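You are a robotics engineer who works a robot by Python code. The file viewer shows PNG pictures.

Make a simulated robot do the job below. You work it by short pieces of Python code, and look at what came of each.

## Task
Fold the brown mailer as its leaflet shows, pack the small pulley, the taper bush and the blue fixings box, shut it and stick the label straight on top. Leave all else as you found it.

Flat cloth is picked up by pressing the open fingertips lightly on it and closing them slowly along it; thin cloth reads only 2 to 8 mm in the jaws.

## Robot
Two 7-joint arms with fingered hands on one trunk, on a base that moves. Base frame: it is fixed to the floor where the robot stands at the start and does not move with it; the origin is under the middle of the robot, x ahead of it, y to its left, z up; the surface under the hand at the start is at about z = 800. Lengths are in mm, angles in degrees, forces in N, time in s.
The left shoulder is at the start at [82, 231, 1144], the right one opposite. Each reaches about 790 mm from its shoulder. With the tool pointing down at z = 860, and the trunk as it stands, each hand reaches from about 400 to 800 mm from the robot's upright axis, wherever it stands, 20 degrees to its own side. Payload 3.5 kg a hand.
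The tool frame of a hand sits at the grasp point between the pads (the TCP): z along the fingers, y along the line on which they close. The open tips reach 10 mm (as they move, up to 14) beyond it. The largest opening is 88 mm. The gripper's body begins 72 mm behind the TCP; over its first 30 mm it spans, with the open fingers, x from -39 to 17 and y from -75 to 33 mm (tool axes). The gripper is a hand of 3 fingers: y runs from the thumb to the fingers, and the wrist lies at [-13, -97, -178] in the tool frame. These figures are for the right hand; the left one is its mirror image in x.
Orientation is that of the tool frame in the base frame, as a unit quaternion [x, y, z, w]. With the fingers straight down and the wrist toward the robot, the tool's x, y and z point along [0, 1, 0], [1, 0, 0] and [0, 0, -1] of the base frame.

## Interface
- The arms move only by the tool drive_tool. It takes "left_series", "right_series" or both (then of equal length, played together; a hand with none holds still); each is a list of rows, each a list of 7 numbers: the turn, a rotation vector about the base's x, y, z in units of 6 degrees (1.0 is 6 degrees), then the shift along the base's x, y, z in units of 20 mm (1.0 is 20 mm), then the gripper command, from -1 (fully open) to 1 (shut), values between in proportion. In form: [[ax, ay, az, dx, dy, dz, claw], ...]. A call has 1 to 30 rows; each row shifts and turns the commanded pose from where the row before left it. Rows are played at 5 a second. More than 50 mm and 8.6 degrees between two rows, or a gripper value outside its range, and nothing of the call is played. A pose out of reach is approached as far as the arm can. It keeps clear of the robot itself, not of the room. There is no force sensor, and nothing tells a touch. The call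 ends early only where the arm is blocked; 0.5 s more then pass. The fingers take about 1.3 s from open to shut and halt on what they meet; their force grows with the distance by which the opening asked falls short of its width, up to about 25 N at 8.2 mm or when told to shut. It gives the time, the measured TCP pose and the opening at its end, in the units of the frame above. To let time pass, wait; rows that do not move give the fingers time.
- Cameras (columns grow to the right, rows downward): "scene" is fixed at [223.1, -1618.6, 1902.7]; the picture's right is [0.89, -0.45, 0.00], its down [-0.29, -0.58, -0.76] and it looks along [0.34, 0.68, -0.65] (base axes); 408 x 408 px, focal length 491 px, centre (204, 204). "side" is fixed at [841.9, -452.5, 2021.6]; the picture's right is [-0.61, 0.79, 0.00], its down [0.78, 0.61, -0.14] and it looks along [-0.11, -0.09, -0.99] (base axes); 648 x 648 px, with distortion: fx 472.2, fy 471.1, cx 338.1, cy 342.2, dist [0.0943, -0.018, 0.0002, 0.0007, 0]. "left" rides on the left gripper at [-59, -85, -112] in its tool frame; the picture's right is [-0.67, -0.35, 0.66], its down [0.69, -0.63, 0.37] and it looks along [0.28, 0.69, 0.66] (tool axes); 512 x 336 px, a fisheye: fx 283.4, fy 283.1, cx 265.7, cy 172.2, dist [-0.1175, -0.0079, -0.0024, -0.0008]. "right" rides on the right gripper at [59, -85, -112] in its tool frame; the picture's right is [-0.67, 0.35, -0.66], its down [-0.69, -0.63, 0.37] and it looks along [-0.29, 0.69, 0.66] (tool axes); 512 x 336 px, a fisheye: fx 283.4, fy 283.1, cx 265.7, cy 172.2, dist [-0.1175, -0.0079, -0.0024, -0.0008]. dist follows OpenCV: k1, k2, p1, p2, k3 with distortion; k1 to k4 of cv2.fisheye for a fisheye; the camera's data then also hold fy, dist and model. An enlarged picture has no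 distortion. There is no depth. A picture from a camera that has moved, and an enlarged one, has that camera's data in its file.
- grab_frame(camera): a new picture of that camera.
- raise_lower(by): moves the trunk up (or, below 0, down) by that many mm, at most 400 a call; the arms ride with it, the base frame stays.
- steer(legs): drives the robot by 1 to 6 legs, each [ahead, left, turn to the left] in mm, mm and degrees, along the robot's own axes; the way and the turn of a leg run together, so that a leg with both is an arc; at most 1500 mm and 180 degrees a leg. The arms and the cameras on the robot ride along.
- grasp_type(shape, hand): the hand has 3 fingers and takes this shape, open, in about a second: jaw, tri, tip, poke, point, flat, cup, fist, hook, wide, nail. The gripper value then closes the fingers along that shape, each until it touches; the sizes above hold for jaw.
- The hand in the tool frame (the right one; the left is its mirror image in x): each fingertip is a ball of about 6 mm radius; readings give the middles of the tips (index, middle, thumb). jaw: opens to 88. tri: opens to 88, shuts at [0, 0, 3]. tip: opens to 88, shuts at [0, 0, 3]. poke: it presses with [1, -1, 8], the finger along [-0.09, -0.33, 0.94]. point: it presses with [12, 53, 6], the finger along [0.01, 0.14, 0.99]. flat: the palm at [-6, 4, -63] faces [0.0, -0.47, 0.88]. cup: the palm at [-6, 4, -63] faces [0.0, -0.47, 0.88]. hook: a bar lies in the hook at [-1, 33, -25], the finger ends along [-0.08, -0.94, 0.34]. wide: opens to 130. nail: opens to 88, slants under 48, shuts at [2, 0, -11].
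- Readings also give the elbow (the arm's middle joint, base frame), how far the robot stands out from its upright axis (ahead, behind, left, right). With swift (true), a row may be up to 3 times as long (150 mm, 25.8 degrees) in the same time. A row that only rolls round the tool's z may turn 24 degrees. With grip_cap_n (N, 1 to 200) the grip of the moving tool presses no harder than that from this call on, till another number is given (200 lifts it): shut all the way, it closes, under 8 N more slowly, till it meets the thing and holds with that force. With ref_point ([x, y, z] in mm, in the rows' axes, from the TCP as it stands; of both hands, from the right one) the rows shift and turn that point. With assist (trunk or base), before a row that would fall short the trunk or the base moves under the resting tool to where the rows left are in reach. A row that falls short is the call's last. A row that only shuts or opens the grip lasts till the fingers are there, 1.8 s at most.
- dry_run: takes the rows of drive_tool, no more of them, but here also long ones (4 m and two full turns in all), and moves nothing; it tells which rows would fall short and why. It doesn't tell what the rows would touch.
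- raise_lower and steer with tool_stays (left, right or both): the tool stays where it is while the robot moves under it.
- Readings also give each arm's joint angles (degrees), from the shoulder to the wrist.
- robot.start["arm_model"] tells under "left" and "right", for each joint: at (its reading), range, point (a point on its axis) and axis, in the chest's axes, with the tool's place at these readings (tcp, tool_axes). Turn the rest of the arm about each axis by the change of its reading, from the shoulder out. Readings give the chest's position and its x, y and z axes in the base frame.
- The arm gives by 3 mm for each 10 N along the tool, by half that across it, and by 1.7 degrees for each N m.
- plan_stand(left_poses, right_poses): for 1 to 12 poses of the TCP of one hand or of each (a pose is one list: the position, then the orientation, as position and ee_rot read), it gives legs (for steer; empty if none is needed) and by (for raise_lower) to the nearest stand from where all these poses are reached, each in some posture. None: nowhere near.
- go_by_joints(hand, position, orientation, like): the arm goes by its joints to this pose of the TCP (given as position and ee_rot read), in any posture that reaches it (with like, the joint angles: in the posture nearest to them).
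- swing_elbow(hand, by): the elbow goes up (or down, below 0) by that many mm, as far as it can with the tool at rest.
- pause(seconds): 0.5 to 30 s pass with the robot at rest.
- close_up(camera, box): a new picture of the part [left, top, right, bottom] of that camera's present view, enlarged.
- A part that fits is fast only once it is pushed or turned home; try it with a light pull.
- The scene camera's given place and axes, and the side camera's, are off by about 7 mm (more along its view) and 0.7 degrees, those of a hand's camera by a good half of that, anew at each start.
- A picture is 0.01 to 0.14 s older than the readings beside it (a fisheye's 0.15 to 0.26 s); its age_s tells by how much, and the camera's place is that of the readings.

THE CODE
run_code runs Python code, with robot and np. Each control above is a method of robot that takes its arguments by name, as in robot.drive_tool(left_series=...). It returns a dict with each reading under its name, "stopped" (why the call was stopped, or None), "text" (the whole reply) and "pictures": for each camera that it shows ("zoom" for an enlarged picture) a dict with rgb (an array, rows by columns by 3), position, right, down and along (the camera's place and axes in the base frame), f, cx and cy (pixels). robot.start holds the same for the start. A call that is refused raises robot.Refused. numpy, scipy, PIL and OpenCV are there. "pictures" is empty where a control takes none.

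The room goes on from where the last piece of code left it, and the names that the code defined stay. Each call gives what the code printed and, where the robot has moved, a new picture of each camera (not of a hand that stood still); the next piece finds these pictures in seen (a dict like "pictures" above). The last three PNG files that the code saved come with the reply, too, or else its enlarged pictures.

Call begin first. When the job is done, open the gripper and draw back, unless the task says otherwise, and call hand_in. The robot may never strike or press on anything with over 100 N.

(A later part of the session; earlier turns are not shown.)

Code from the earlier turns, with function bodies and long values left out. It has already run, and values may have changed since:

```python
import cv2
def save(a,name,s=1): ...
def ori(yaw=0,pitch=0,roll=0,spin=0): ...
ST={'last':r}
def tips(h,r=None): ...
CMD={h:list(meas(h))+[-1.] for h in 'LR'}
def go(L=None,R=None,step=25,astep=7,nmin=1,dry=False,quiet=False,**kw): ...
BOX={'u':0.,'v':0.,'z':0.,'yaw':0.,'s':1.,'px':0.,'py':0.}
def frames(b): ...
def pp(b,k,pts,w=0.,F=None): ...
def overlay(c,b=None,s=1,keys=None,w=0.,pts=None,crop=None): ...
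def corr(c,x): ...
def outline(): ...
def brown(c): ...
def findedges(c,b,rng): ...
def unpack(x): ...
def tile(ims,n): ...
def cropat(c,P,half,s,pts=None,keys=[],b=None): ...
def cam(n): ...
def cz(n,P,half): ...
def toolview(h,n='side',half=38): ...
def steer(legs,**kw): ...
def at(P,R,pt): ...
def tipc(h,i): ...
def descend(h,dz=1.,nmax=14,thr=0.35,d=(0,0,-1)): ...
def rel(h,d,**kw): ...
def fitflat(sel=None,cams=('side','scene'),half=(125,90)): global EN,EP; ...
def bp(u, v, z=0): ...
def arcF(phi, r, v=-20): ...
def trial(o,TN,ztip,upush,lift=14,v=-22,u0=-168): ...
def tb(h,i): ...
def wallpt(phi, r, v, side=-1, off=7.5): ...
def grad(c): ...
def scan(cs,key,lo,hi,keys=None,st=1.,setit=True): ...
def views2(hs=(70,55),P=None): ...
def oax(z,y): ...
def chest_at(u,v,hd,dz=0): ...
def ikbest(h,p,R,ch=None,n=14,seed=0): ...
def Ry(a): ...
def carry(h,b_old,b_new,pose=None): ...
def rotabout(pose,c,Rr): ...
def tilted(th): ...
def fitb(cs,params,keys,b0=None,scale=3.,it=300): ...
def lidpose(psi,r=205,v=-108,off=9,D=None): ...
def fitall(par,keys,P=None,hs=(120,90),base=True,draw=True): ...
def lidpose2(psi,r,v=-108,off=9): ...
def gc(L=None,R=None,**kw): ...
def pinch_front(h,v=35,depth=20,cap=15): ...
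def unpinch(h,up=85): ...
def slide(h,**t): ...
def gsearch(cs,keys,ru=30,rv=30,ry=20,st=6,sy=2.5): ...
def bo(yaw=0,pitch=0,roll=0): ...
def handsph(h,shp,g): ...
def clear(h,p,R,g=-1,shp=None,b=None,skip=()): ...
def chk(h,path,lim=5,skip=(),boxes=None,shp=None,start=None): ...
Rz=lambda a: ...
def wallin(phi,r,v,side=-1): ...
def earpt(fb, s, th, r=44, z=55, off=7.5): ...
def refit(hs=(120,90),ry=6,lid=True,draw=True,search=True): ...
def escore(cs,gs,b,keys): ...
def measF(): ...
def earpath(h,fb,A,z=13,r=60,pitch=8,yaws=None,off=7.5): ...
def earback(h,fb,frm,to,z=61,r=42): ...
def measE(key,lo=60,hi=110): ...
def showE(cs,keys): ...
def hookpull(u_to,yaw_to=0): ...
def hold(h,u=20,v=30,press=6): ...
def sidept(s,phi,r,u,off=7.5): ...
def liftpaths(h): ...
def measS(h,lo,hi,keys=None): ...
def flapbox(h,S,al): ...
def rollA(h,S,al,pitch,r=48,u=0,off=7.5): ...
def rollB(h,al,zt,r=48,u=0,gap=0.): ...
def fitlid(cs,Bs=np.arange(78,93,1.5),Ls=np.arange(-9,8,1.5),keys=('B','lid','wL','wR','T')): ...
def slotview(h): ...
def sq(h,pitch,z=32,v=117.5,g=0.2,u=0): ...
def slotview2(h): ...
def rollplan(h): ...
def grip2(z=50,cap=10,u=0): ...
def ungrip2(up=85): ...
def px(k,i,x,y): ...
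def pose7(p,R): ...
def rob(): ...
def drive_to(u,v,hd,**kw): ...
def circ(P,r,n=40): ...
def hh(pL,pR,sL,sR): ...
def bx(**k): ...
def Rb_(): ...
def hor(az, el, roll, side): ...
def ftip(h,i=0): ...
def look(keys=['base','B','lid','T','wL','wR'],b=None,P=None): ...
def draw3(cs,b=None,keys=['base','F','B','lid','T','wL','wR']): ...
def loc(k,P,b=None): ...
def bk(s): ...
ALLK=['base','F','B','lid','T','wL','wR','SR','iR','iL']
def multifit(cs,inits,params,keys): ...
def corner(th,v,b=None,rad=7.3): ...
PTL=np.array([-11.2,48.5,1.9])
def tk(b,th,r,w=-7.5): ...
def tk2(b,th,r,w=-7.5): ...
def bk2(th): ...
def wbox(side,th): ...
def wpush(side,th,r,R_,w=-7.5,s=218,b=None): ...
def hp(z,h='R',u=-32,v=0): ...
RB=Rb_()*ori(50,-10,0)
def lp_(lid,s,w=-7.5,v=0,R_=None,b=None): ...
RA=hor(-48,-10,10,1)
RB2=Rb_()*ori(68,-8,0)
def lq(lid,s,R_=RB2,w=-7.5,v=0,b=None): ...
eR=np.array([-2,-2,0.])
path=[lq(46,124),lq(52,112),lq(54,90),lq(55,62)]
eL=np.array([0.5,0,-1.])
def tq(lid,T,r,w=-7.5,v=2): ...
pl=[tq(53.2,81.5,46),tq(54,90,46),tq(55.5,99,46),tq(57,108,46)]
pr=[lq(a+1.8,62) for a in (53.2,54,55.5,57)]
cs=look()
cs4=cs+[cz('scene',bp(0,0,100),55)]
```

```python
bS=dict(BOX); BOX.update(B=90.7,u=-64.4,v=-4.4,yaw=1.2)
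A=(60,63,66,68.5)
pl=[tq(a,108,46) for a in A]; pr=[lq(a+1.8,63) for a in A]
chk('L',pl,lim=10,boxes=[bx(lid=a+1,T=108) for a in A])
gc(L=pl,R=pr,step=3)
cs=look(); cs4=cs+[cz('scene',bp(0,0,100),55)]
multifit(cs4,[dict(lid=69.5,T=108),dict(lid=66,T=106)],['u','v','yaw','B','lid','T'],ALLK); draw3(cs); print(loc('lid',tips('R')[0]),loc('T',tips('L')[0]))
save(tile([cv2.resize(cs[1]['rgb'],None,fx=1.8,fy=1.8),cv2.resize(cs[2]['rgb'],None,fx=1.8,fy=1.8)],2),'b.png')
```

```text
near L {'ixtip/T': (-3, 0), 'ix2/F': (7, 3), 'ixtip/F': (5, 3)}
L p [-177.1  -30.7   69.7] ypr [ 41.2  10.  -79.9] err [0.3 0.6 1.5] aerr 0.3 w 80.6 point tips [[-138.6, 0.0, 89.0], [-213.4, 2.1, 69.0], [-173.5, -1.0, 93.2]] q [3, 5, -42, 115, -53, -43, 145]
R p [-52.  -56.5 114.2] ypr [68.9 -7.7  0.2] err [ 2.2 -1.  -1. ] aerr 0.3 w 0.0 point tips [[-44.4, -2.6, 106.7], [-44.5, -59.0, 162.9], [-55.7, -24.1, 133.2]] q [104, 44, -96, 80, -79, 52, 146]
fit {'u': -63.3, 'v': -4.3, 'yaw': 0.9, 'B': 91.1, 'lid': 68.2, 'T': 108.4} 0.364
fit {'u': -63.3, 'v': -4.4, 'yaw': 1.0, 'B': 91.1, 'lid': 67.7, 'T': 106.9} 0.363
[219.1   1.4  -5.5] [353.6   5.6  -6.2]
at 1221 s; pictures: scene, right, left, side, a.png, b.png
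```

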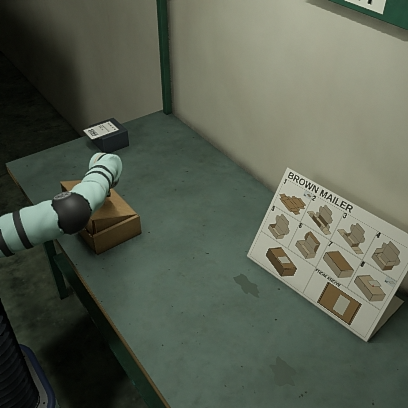

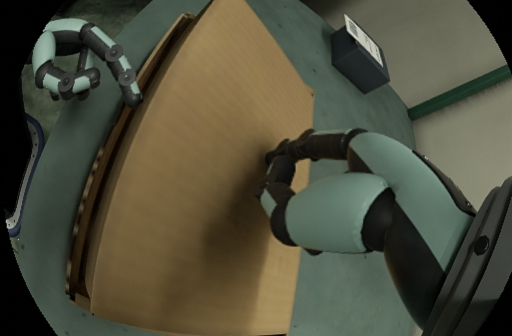

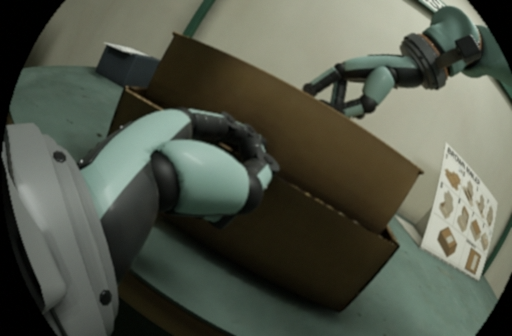

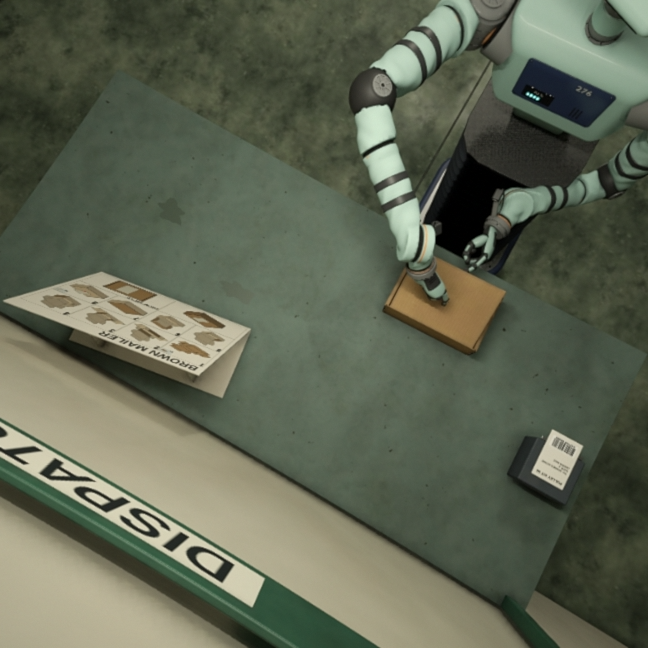

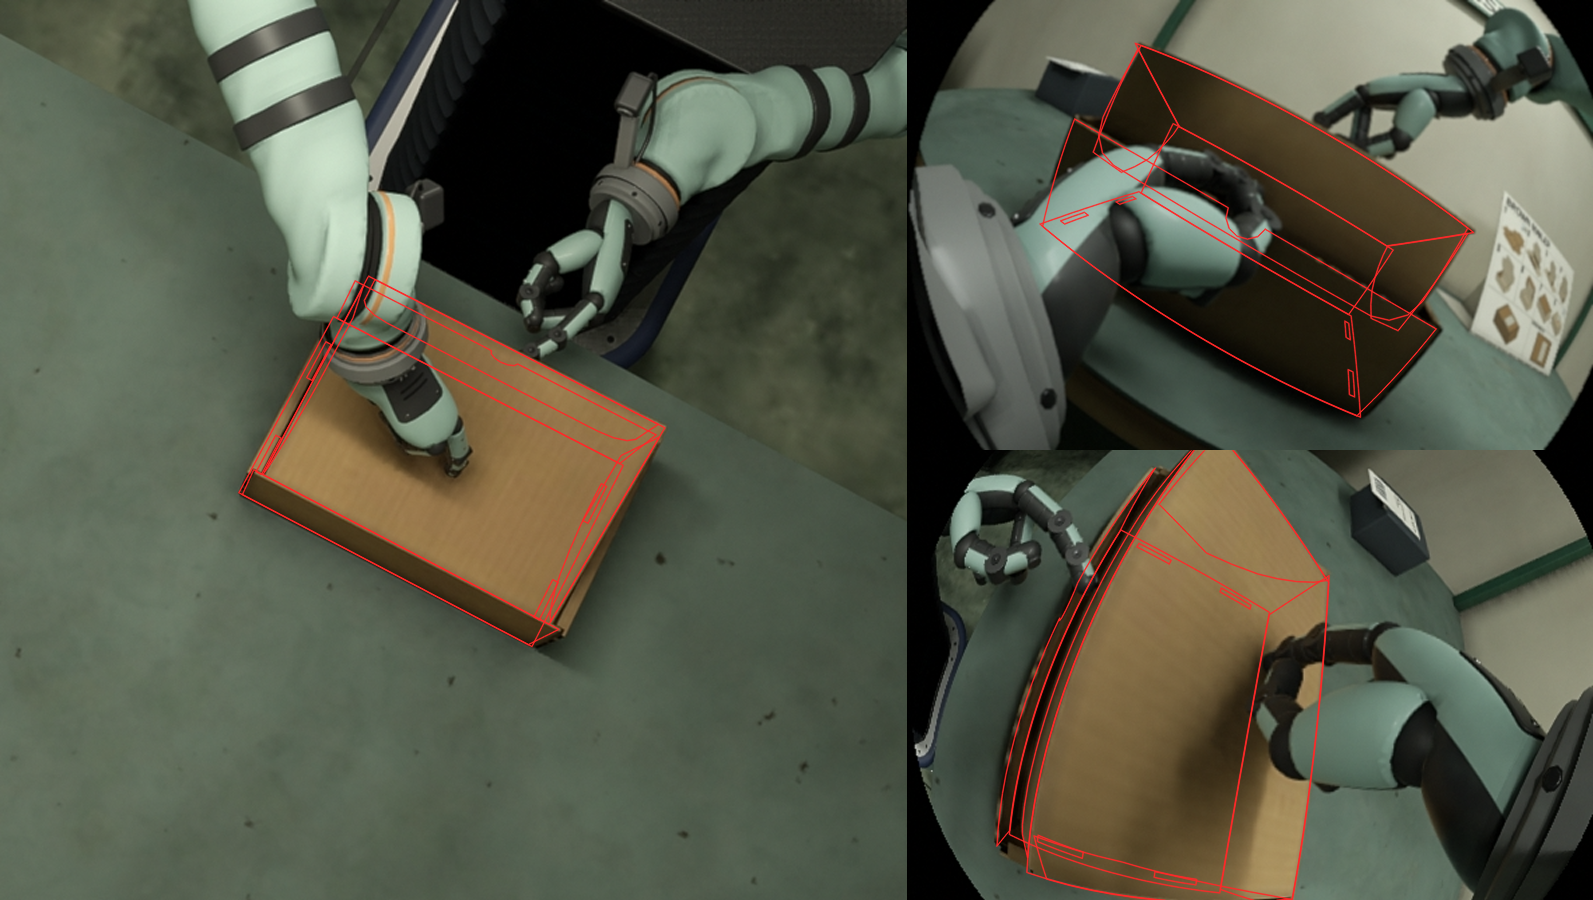

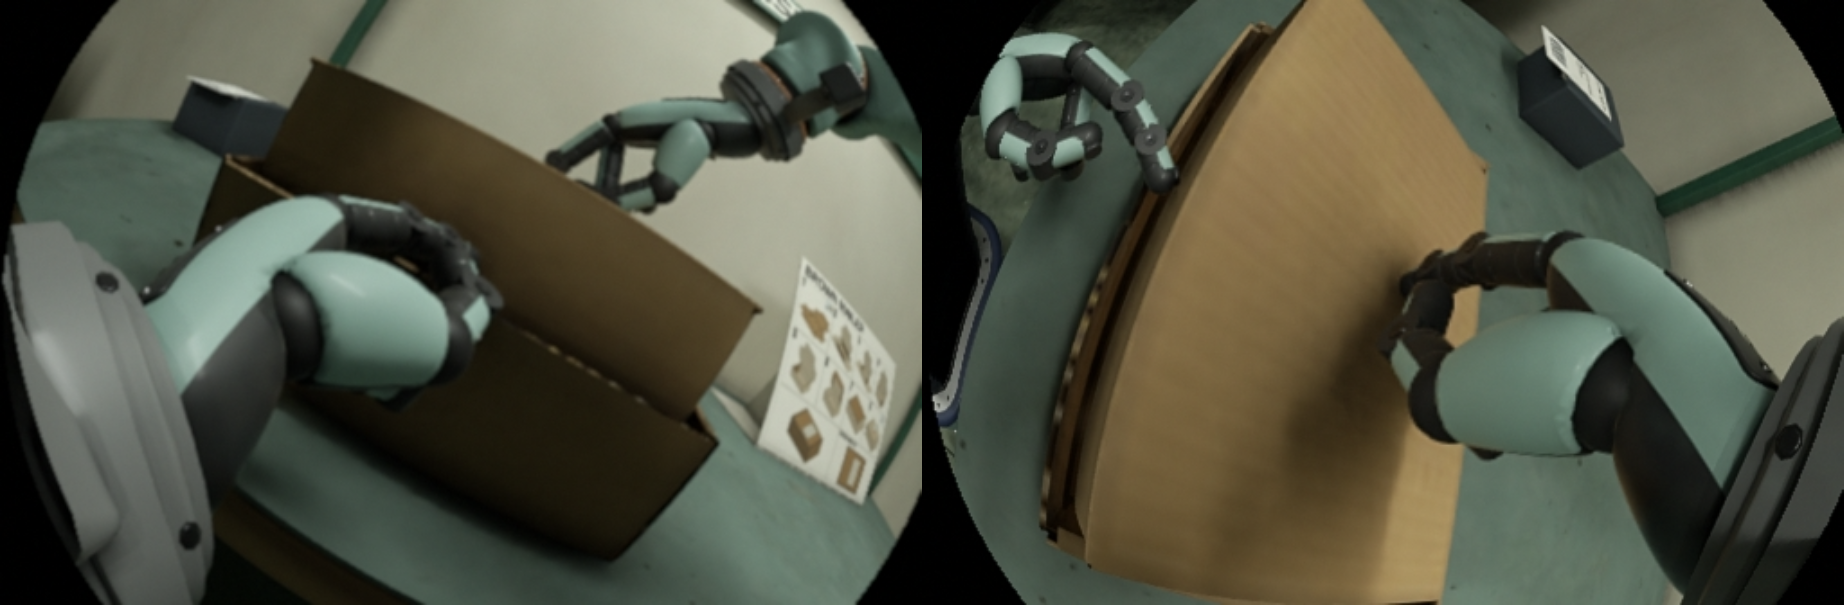

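```python
BOX.update(B=90.7,u=-64.4,v=-4.4,yaw=1.2)
gc(L=[tq(71.5,106,38),tq(74.5,103,31)],R=[lq(73.3,63),lq(76.3,63)],step=3,quiet=True)
p=CMD['L'][0]
gc(L=[(p+[-8,0,0],RA,-1),(p+[-35,0,3],RA,-1)],step=4,quiet=True)
gc(R=[lq(80,70),lq(83,90),lq(85,115)],step=4)
cs=look(); cs4=cs+[cz('scene',bp(0,0,80),55)]
multifit(cs4,[dict(lid=83,T=95,F=86),dict(lid=82,T=95,F=83)],['u','v','yaw','B','lid','F'],['base','F','B','lid','SR','iR','iL','SL']); draw3(cs); print(loc('lid',tips('R')[0]))
save(tile([cv2.resize(cs[1]['rgb'],None,fx=1.8,fy=1.8),cv2.resize(cs[2]['rgb'],None,fx=1.8,fy=1.8)],2),'b.png')
```

```text
R p [-109.7  -59.2  101.9] ypr [68.9 -7.7  0.2] err [ 1.7 -2.5 -1.7] aerr 0.3 w 0.0 point tips [[-102.6, -5.4, 96.2], [-102.1, -61.7, 150.6], [-113.3, -26.9, 120.9]] q [106, 50, -100, 97, -87, 44, 163]
fit {'u': -65.2, 'v': -3.5, 'yaw': 1.6, 'B': 90.3, 'lid': 84.4, 'F': 87.6} 0.402
fit {'u': -62.7, 'v': -2.5, 'yaw': 1.4, 'B': 91.8, 'lid': 82.9, 'F': 85.4} 0.395
[271.5  -0.9  -6.5]
at 1229 s; pictures: scene, right, left, side, a.png, b.png
```

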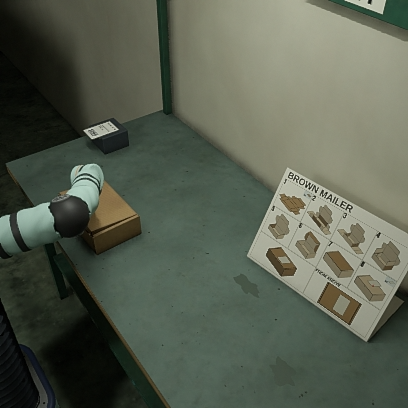

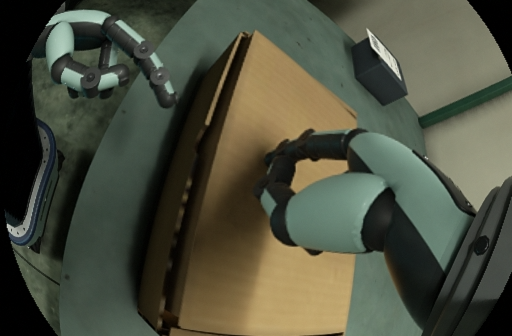

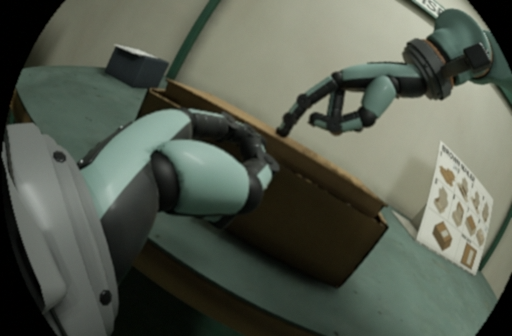

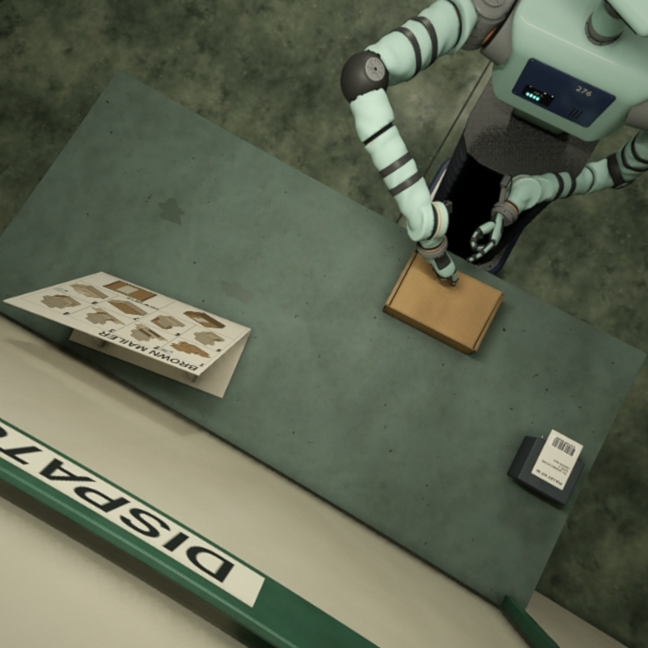

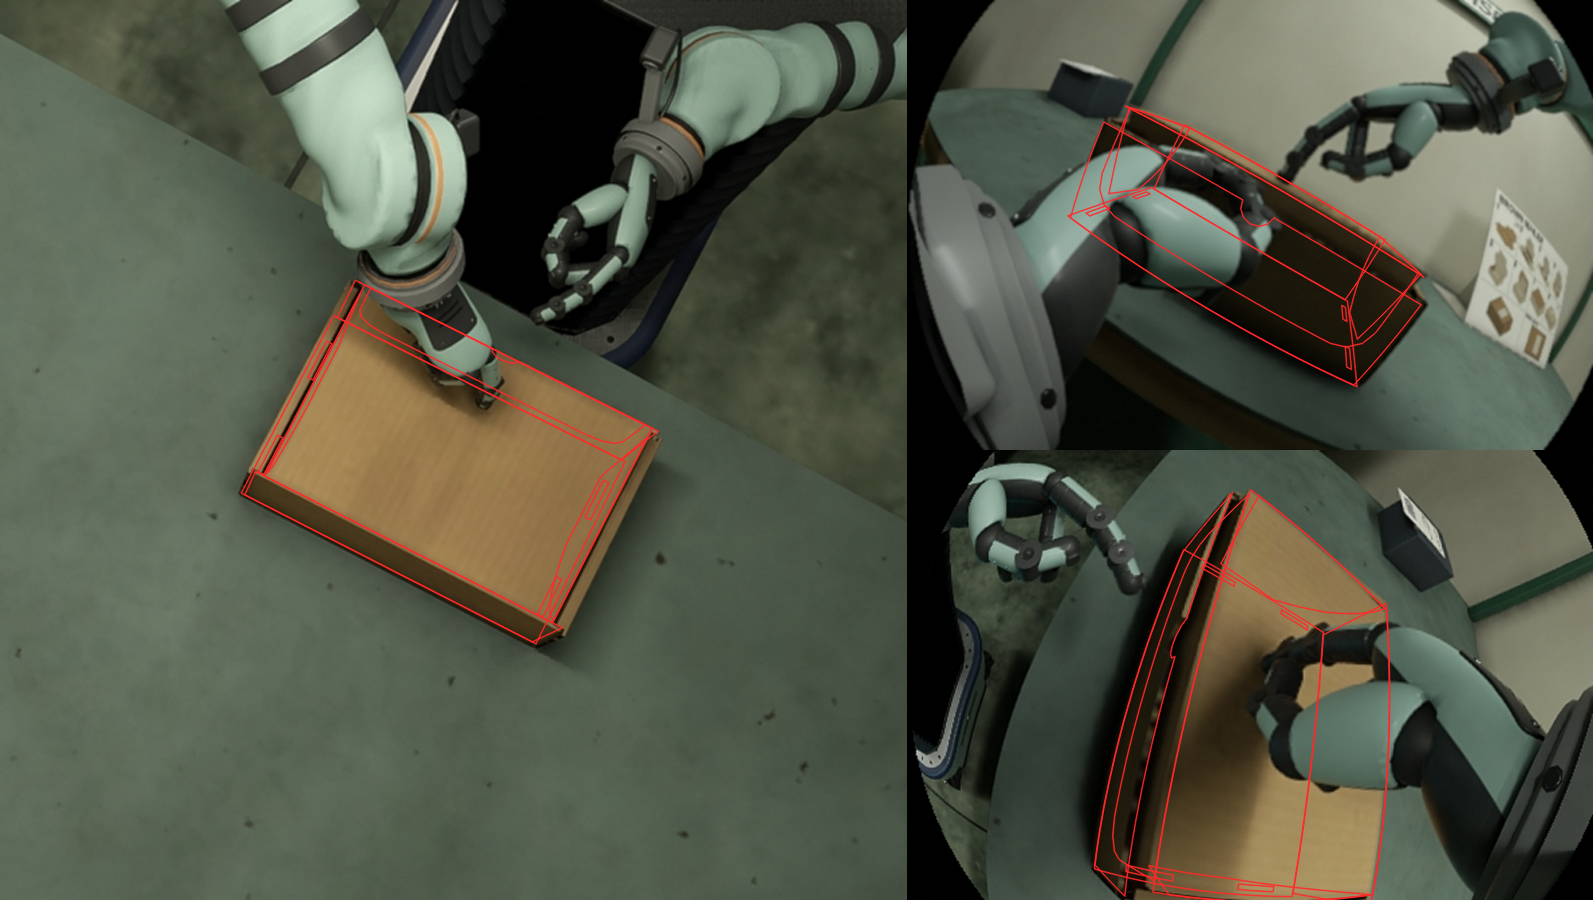

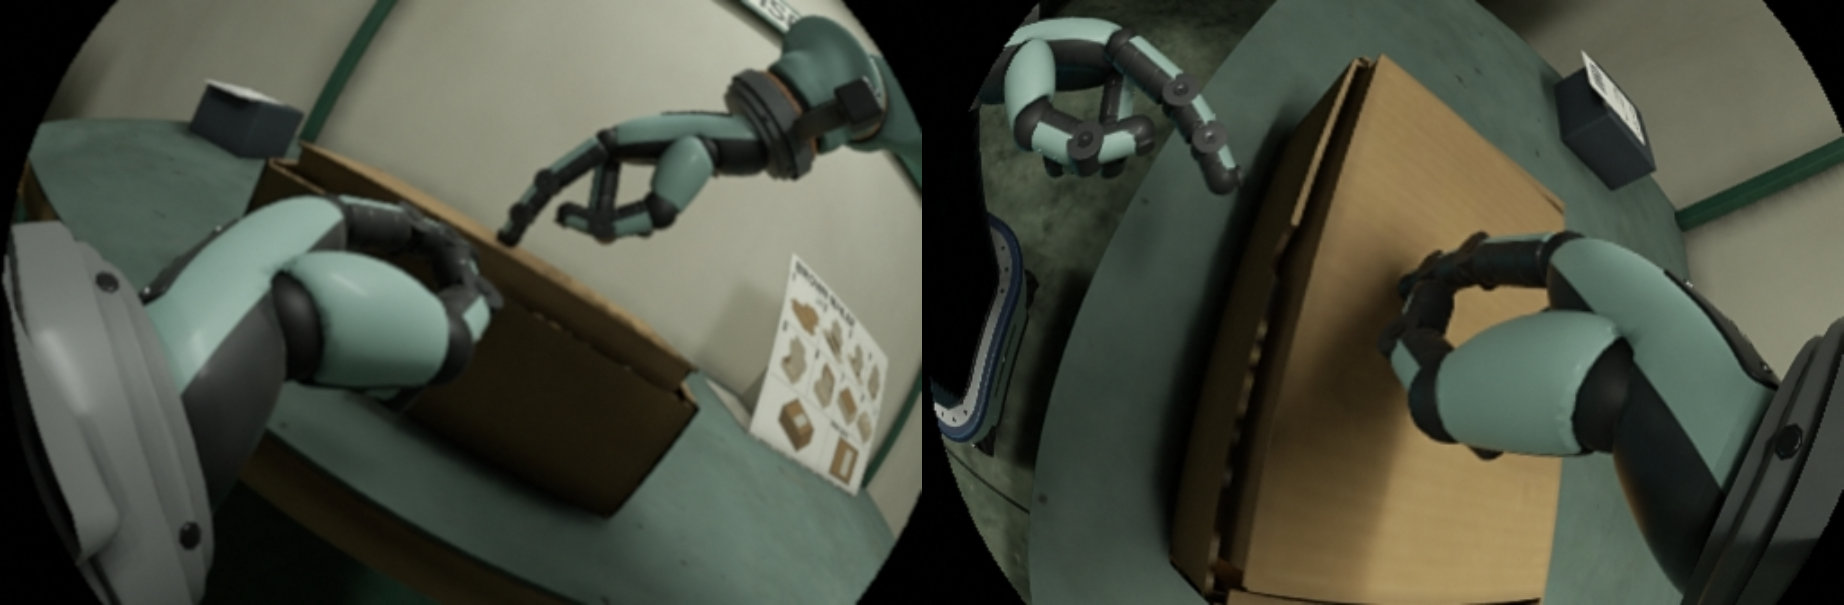

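```python
BOX.update(B=90.5,u=-64.6,v=-3.8,yaw=1.4,lid=84.3,F=87,T=95)
RB3=Rb_()*ori(78,-10,0); eR=np.array([-2,0,1.])
gc(R=[lq(85.5,118,RB3),lq(88,122,RB3),lq(90,124,RB3)],step=3,astep=3)
gc(R=[lq(91.5,124,RB3)],step=2)
cs=look(); cs4=cs+[cz('scene',bp(0,0,80),55)]
multifit(cs4,[dict(lid=90.5,T=90,F=87),dict(lid=88,T=90,F=85)],['u','v','yaw','B','lid','F'],['base','F','B','lid','SR','iR','iL','SL']); draw3(cs); print(loc('lid',tips('R')[0]))
save(tile([cv2.resize(cs[1]['rgb'],None,fx=1.8,fy=1.8),cv2.resize(cs[2]['rgb'],None,fx=1.8,fy=1.8)],2),'b.png')
```

```text
R p [-108.8  -55.5   95.2] ypr [79.2 -9.6  0.4] err [ 3.2 -0.7 -1.4] aerr 0.6 w 0.0 point tips [[-111.1, -3.4, 85.6], [-100.5, -55.0, 143.8], [-118.0, -23.7, 113.3]] q [104, 47, -98, 92, -82, 50, 145]
R p [-111.5  -56.    93. ] ypr [79.2 -9.6  0.3] err [ 0.6 -1.2 -0.4] aerr 0.5 w 80.5 point tips [[-113.6, -3.9, 85.4], [-103.3, -55.5, 141.6], [-120.7, -24.2, 111.1]] q [103, 47, -98, 92, -82, 50, 145]
fit {'u': -64.9, 'v': -4.3, 'yaw': 1.1, 'B': 90.5, 'lid': 89.5, 'F': 89.9} 0.417
fit {'u': -64.6, 'v': -4.4, 'yaw': 1.2, 'B': 90.8, 'lid': 89.1, 'F': 86.8} 0.415
[281.6   1.3  -6.2]
at 1232 s; pictures: scene, right, side, a.png, b.png
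```

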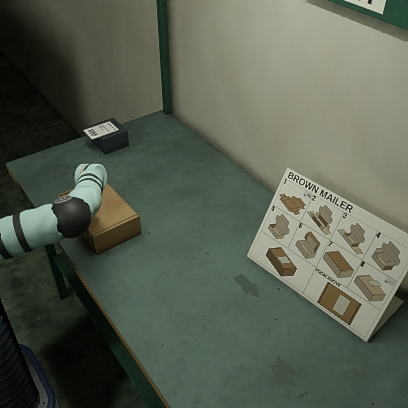

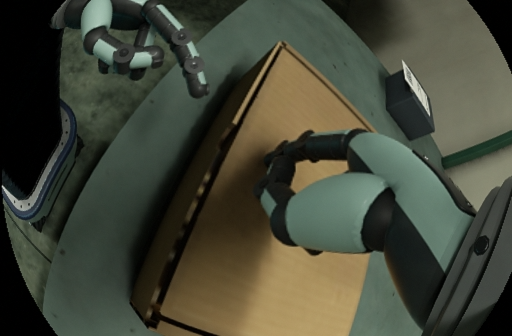

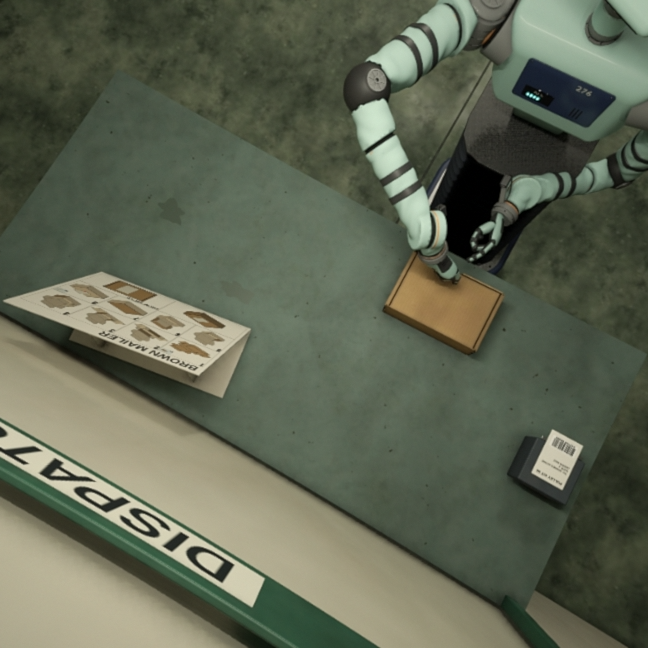

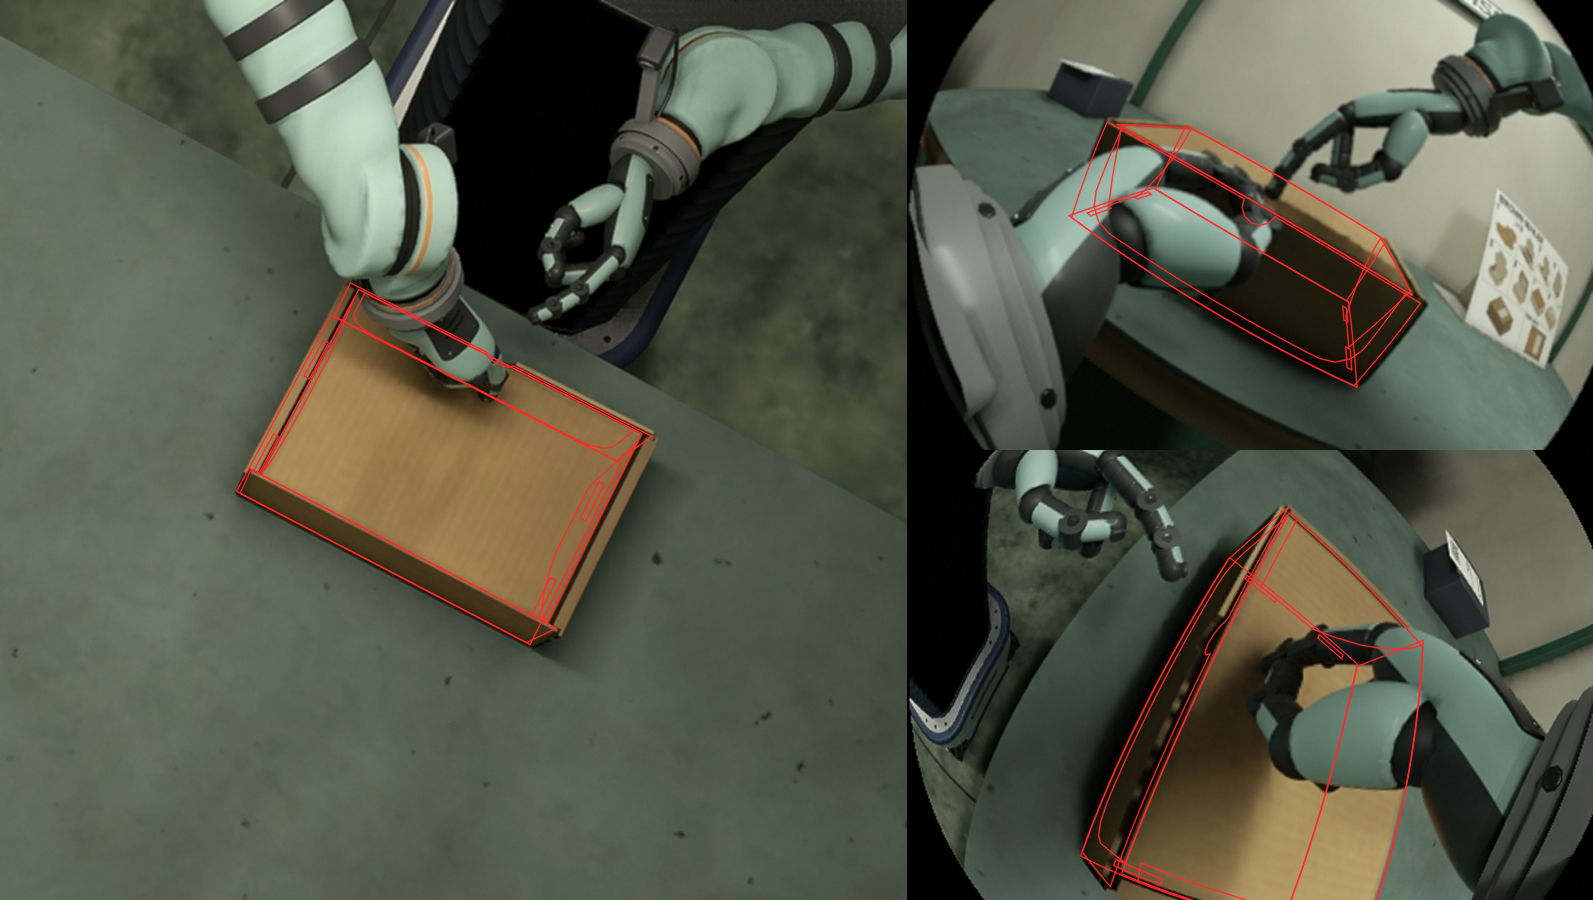

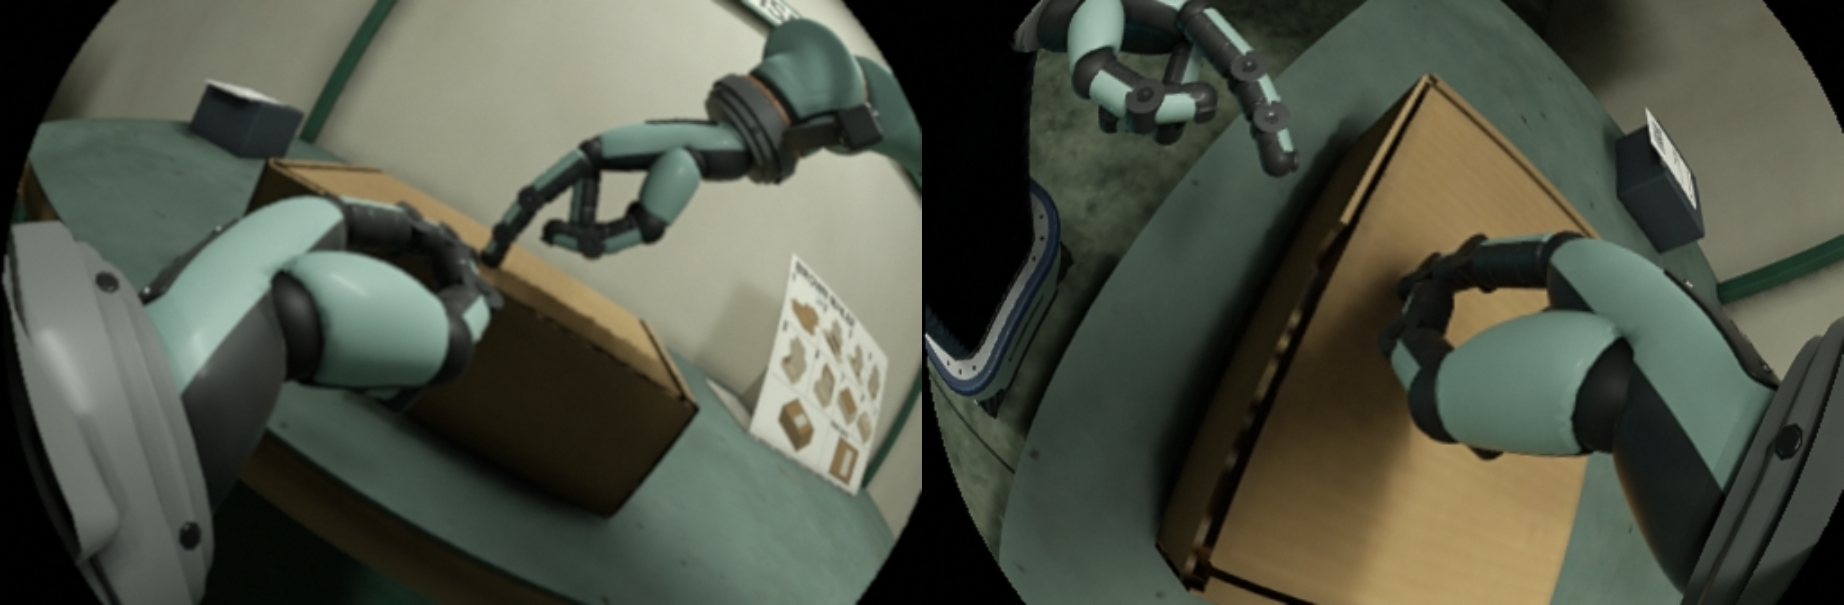

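```python
BOX.update(u=-64.7,v=-4.3,yaw=1.15,B=90.5,lid=89.6,F=87,T=90)
gc(R=[lq(93,124,RB3)],step=2)
pl=[at(bp(-105,25,68),RA,PTL)+(-1,),at(bp(-92,25,68),RA,PTL)+(-1,)]
chk('L',pl,lim=20); gc(L=pl,step=8)
for u in (-87,-84):
    go(L=at(bp(u,25,68),RA,PTL)+(-1,),step=2); print(loc('base',tips('L')[0]))
cs=look(); cs4=cs+[cz('scene',bp(0,0,80),55)]
multifit(cs4,[dict(lid=90.5,T=90,F=89.5)],['u','v','yaw','B','lid','F'],['base','F','B','lid','SR','iR','iL','SL']); print(loc('lid',tips('R')[0]))
save(tile([cv2.resize(cs[1]['rgb'],None,fx=1.8,fy=1.8),cv2.resize(cs[2]['rgb'],None,fx=1.8,fy=1.8)],2),'b.png')
```

```text
R p [-111.   -57.1   90.9] ypr [79.2 -9.8  0.3] err [ 1.3 -2.1  0.8] aerr 0.4 w 0.0 point tips [[-112.8, -4.3, 81.0], [-102.7, -56.6, 139.5], [-120.2, -25.4, 108.9]] q [103, 47, -98, 92, -82, 50, 145]
near L {'ixtip/F': (1, 1), 'ixtip/T': (6, 1), 'ixtip/lid': (10, 1), 'ix2/F': (18, 1)}
L p [-194.6   -8.4   50.3] ypr [ 41.1   9.8 -79.9] err [-0.3  0.   1.1] aerr 0.1 w 80.6 point tips [[-155.5, 22.8, 69.5], [-231.0, 24.4, 49.6], [-190.9, 21.3, 73.7]] q [-1, 9, -42, 117, -58, -40, 151]
L p [-191.7   -8.4   48.9] ypr [ 41.3   9.7 -79.9] err [-2.3 -0.1 -0.3] aerr 0.3 w 80.6 point tips [[-153.3, 22.6, 67.9], [-228.1, 24.3, 48.3], [-188.1, 21.3, 72.3]] q [-1, 9, -42, 116, -57, -40, 150]
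[-87.9  28.7  66.3]
L p [-187.3   -7.9   49.4] ypr [ 41.3   9.8 -79.9] err [-0.9  0.4  0.2] aerr 0.3 w 0.0 point tips [[-148.7, 22.4, 68.4], [-223.7, 24.8, 48.7], [-183.7, 21.9, 72.8]] q [0, 9, -41, 116, -57, -40, 150]
[-83.3  28.4  66.8]
fit {'u': -61.4, 'v': -5.0, 'yaw': 1.0, 'B': 89.5, 'lid': 90.7, 'F': 90.2} 0.411
[284.9   1.8  -3.3]
at 1236 s; pictures: scene, left, side, b.png
```

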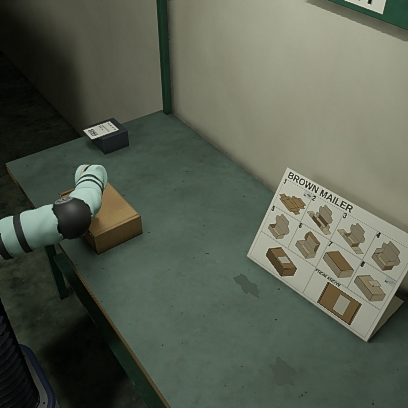

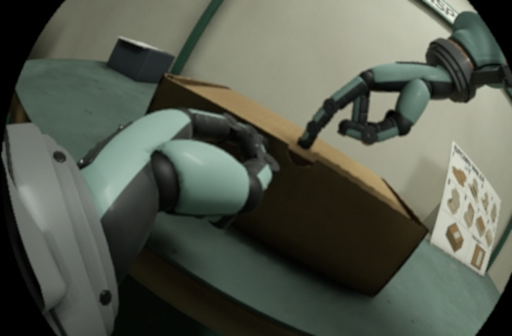

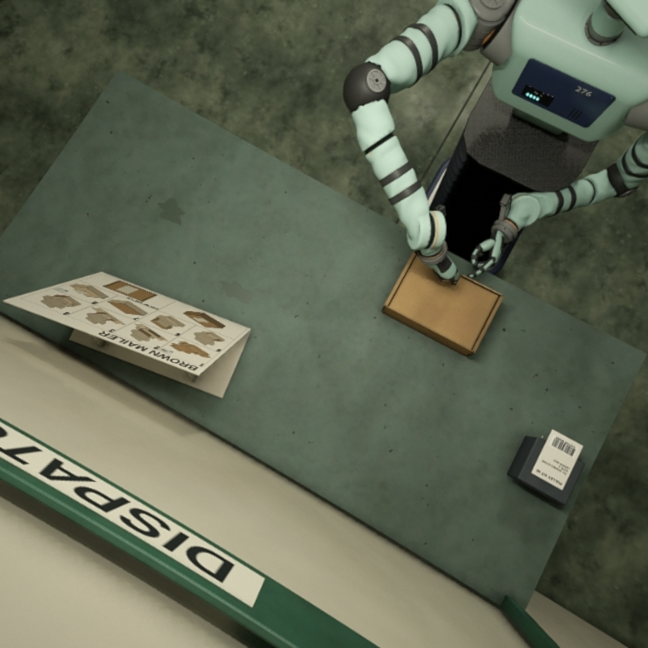

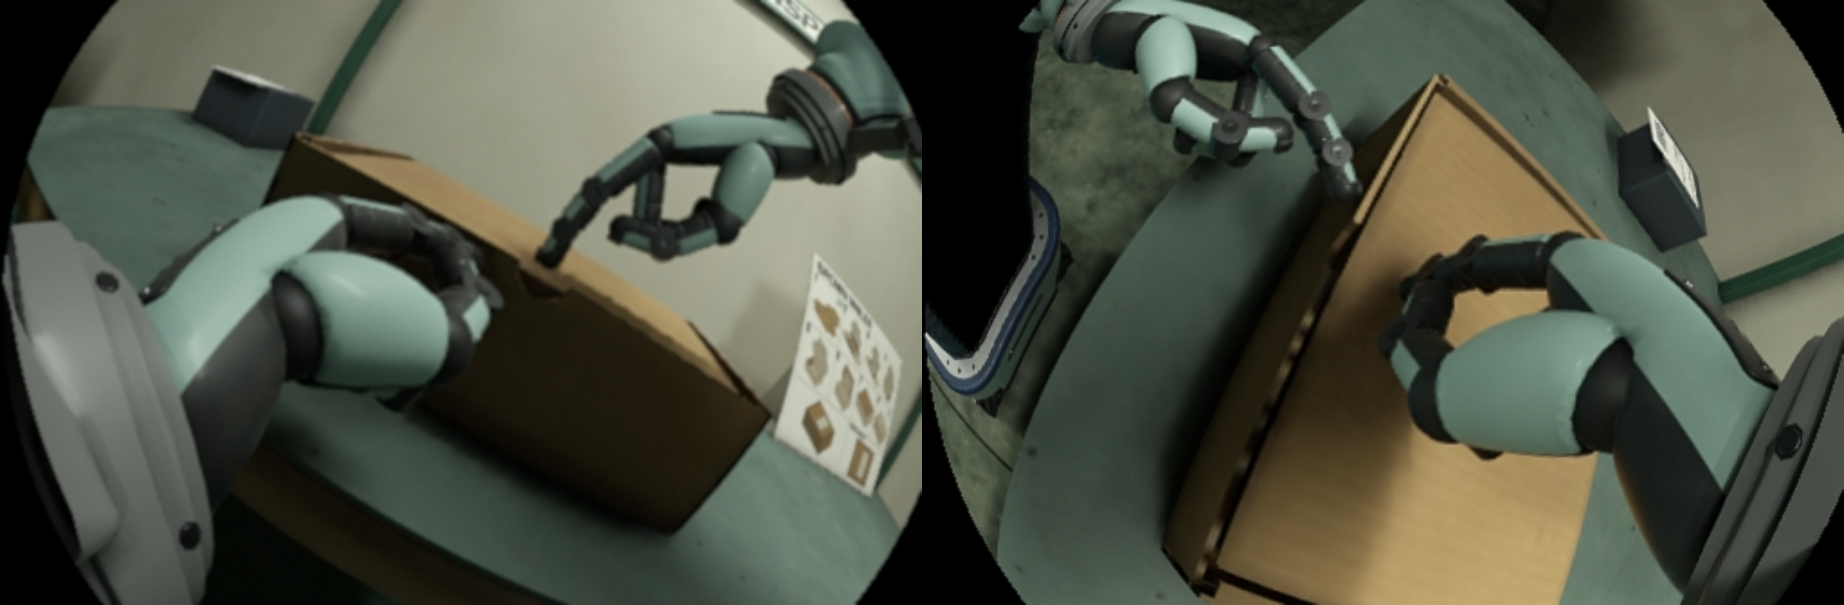

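```python
p=CMD['L'][0]; gc(L=[(p+[-10,0,0],RA,-1),(p+[-45,10,12],RA,-1)],step=5,quiet=True)
p=CMD['R'][0]; gc(R=[(p+[0,0,15],RB3,-1),(p+[0,0,45],RB3,-1)],step=4,quiet=True)
ST['last']=robot.pause(seconds=2)
cr=cam('right'); cl=cam('left')
gc(R=[(p+[0,-170,80],Rb_()*ori(70,-5),-1)])
cs=[cz('side',bp(0,0,80),75),cl,cr]; cs4=cs+[cz('scene',bp(0,0,50),50)]
TOPK=['base','F','B','lid','SR','iR','iL','SL']
multifit(cs4,[dict(lid=90,T=90,F=89.5),dict(lid=86,T=90,F=88)],['u','v','yaw','B','lid','F'],TOPK)
save(tile([cv2.resize(cl['rgb'],None,fx=1.8,fy=1.8),cv2.resize(cr['rgb'],None,fx=1.8,fy=1.8),cv2.resize(cs4[0]['rgb'],(900,900)),cv2.resize(cs4[3]['rgb'],(900,900),interpolation=cv2.INTER_CUBIC)],2),'b.png')
```

```text
R p [-109.8 -227.9  168.9] ypr [70.8 -4.9  0.2] err [ 2.5 -2.9 -1.2] aerr 0.3 w 80.6 point tips [[-103.6, -176.0, 164.1], [-102.9, -232.5, 217.5], [-114.9, -196.7, 189.4]] q [102, 78, -94, 102, -72, 58, 127]
fit {'u': -60.8, 'v': -5.0, 'yaw': 1.0, 'B': 89.8, 'lid': 91.3, 'F': 89.5} 0.434
fit {'u': -60.1, 'v': -5.2, 'yaw': 1.2, 'B': 89.8, 'lid': 89.1, 'F': 87.2} 0.415
at 1246 s; pictures: scene, right, left, side, b.png
```

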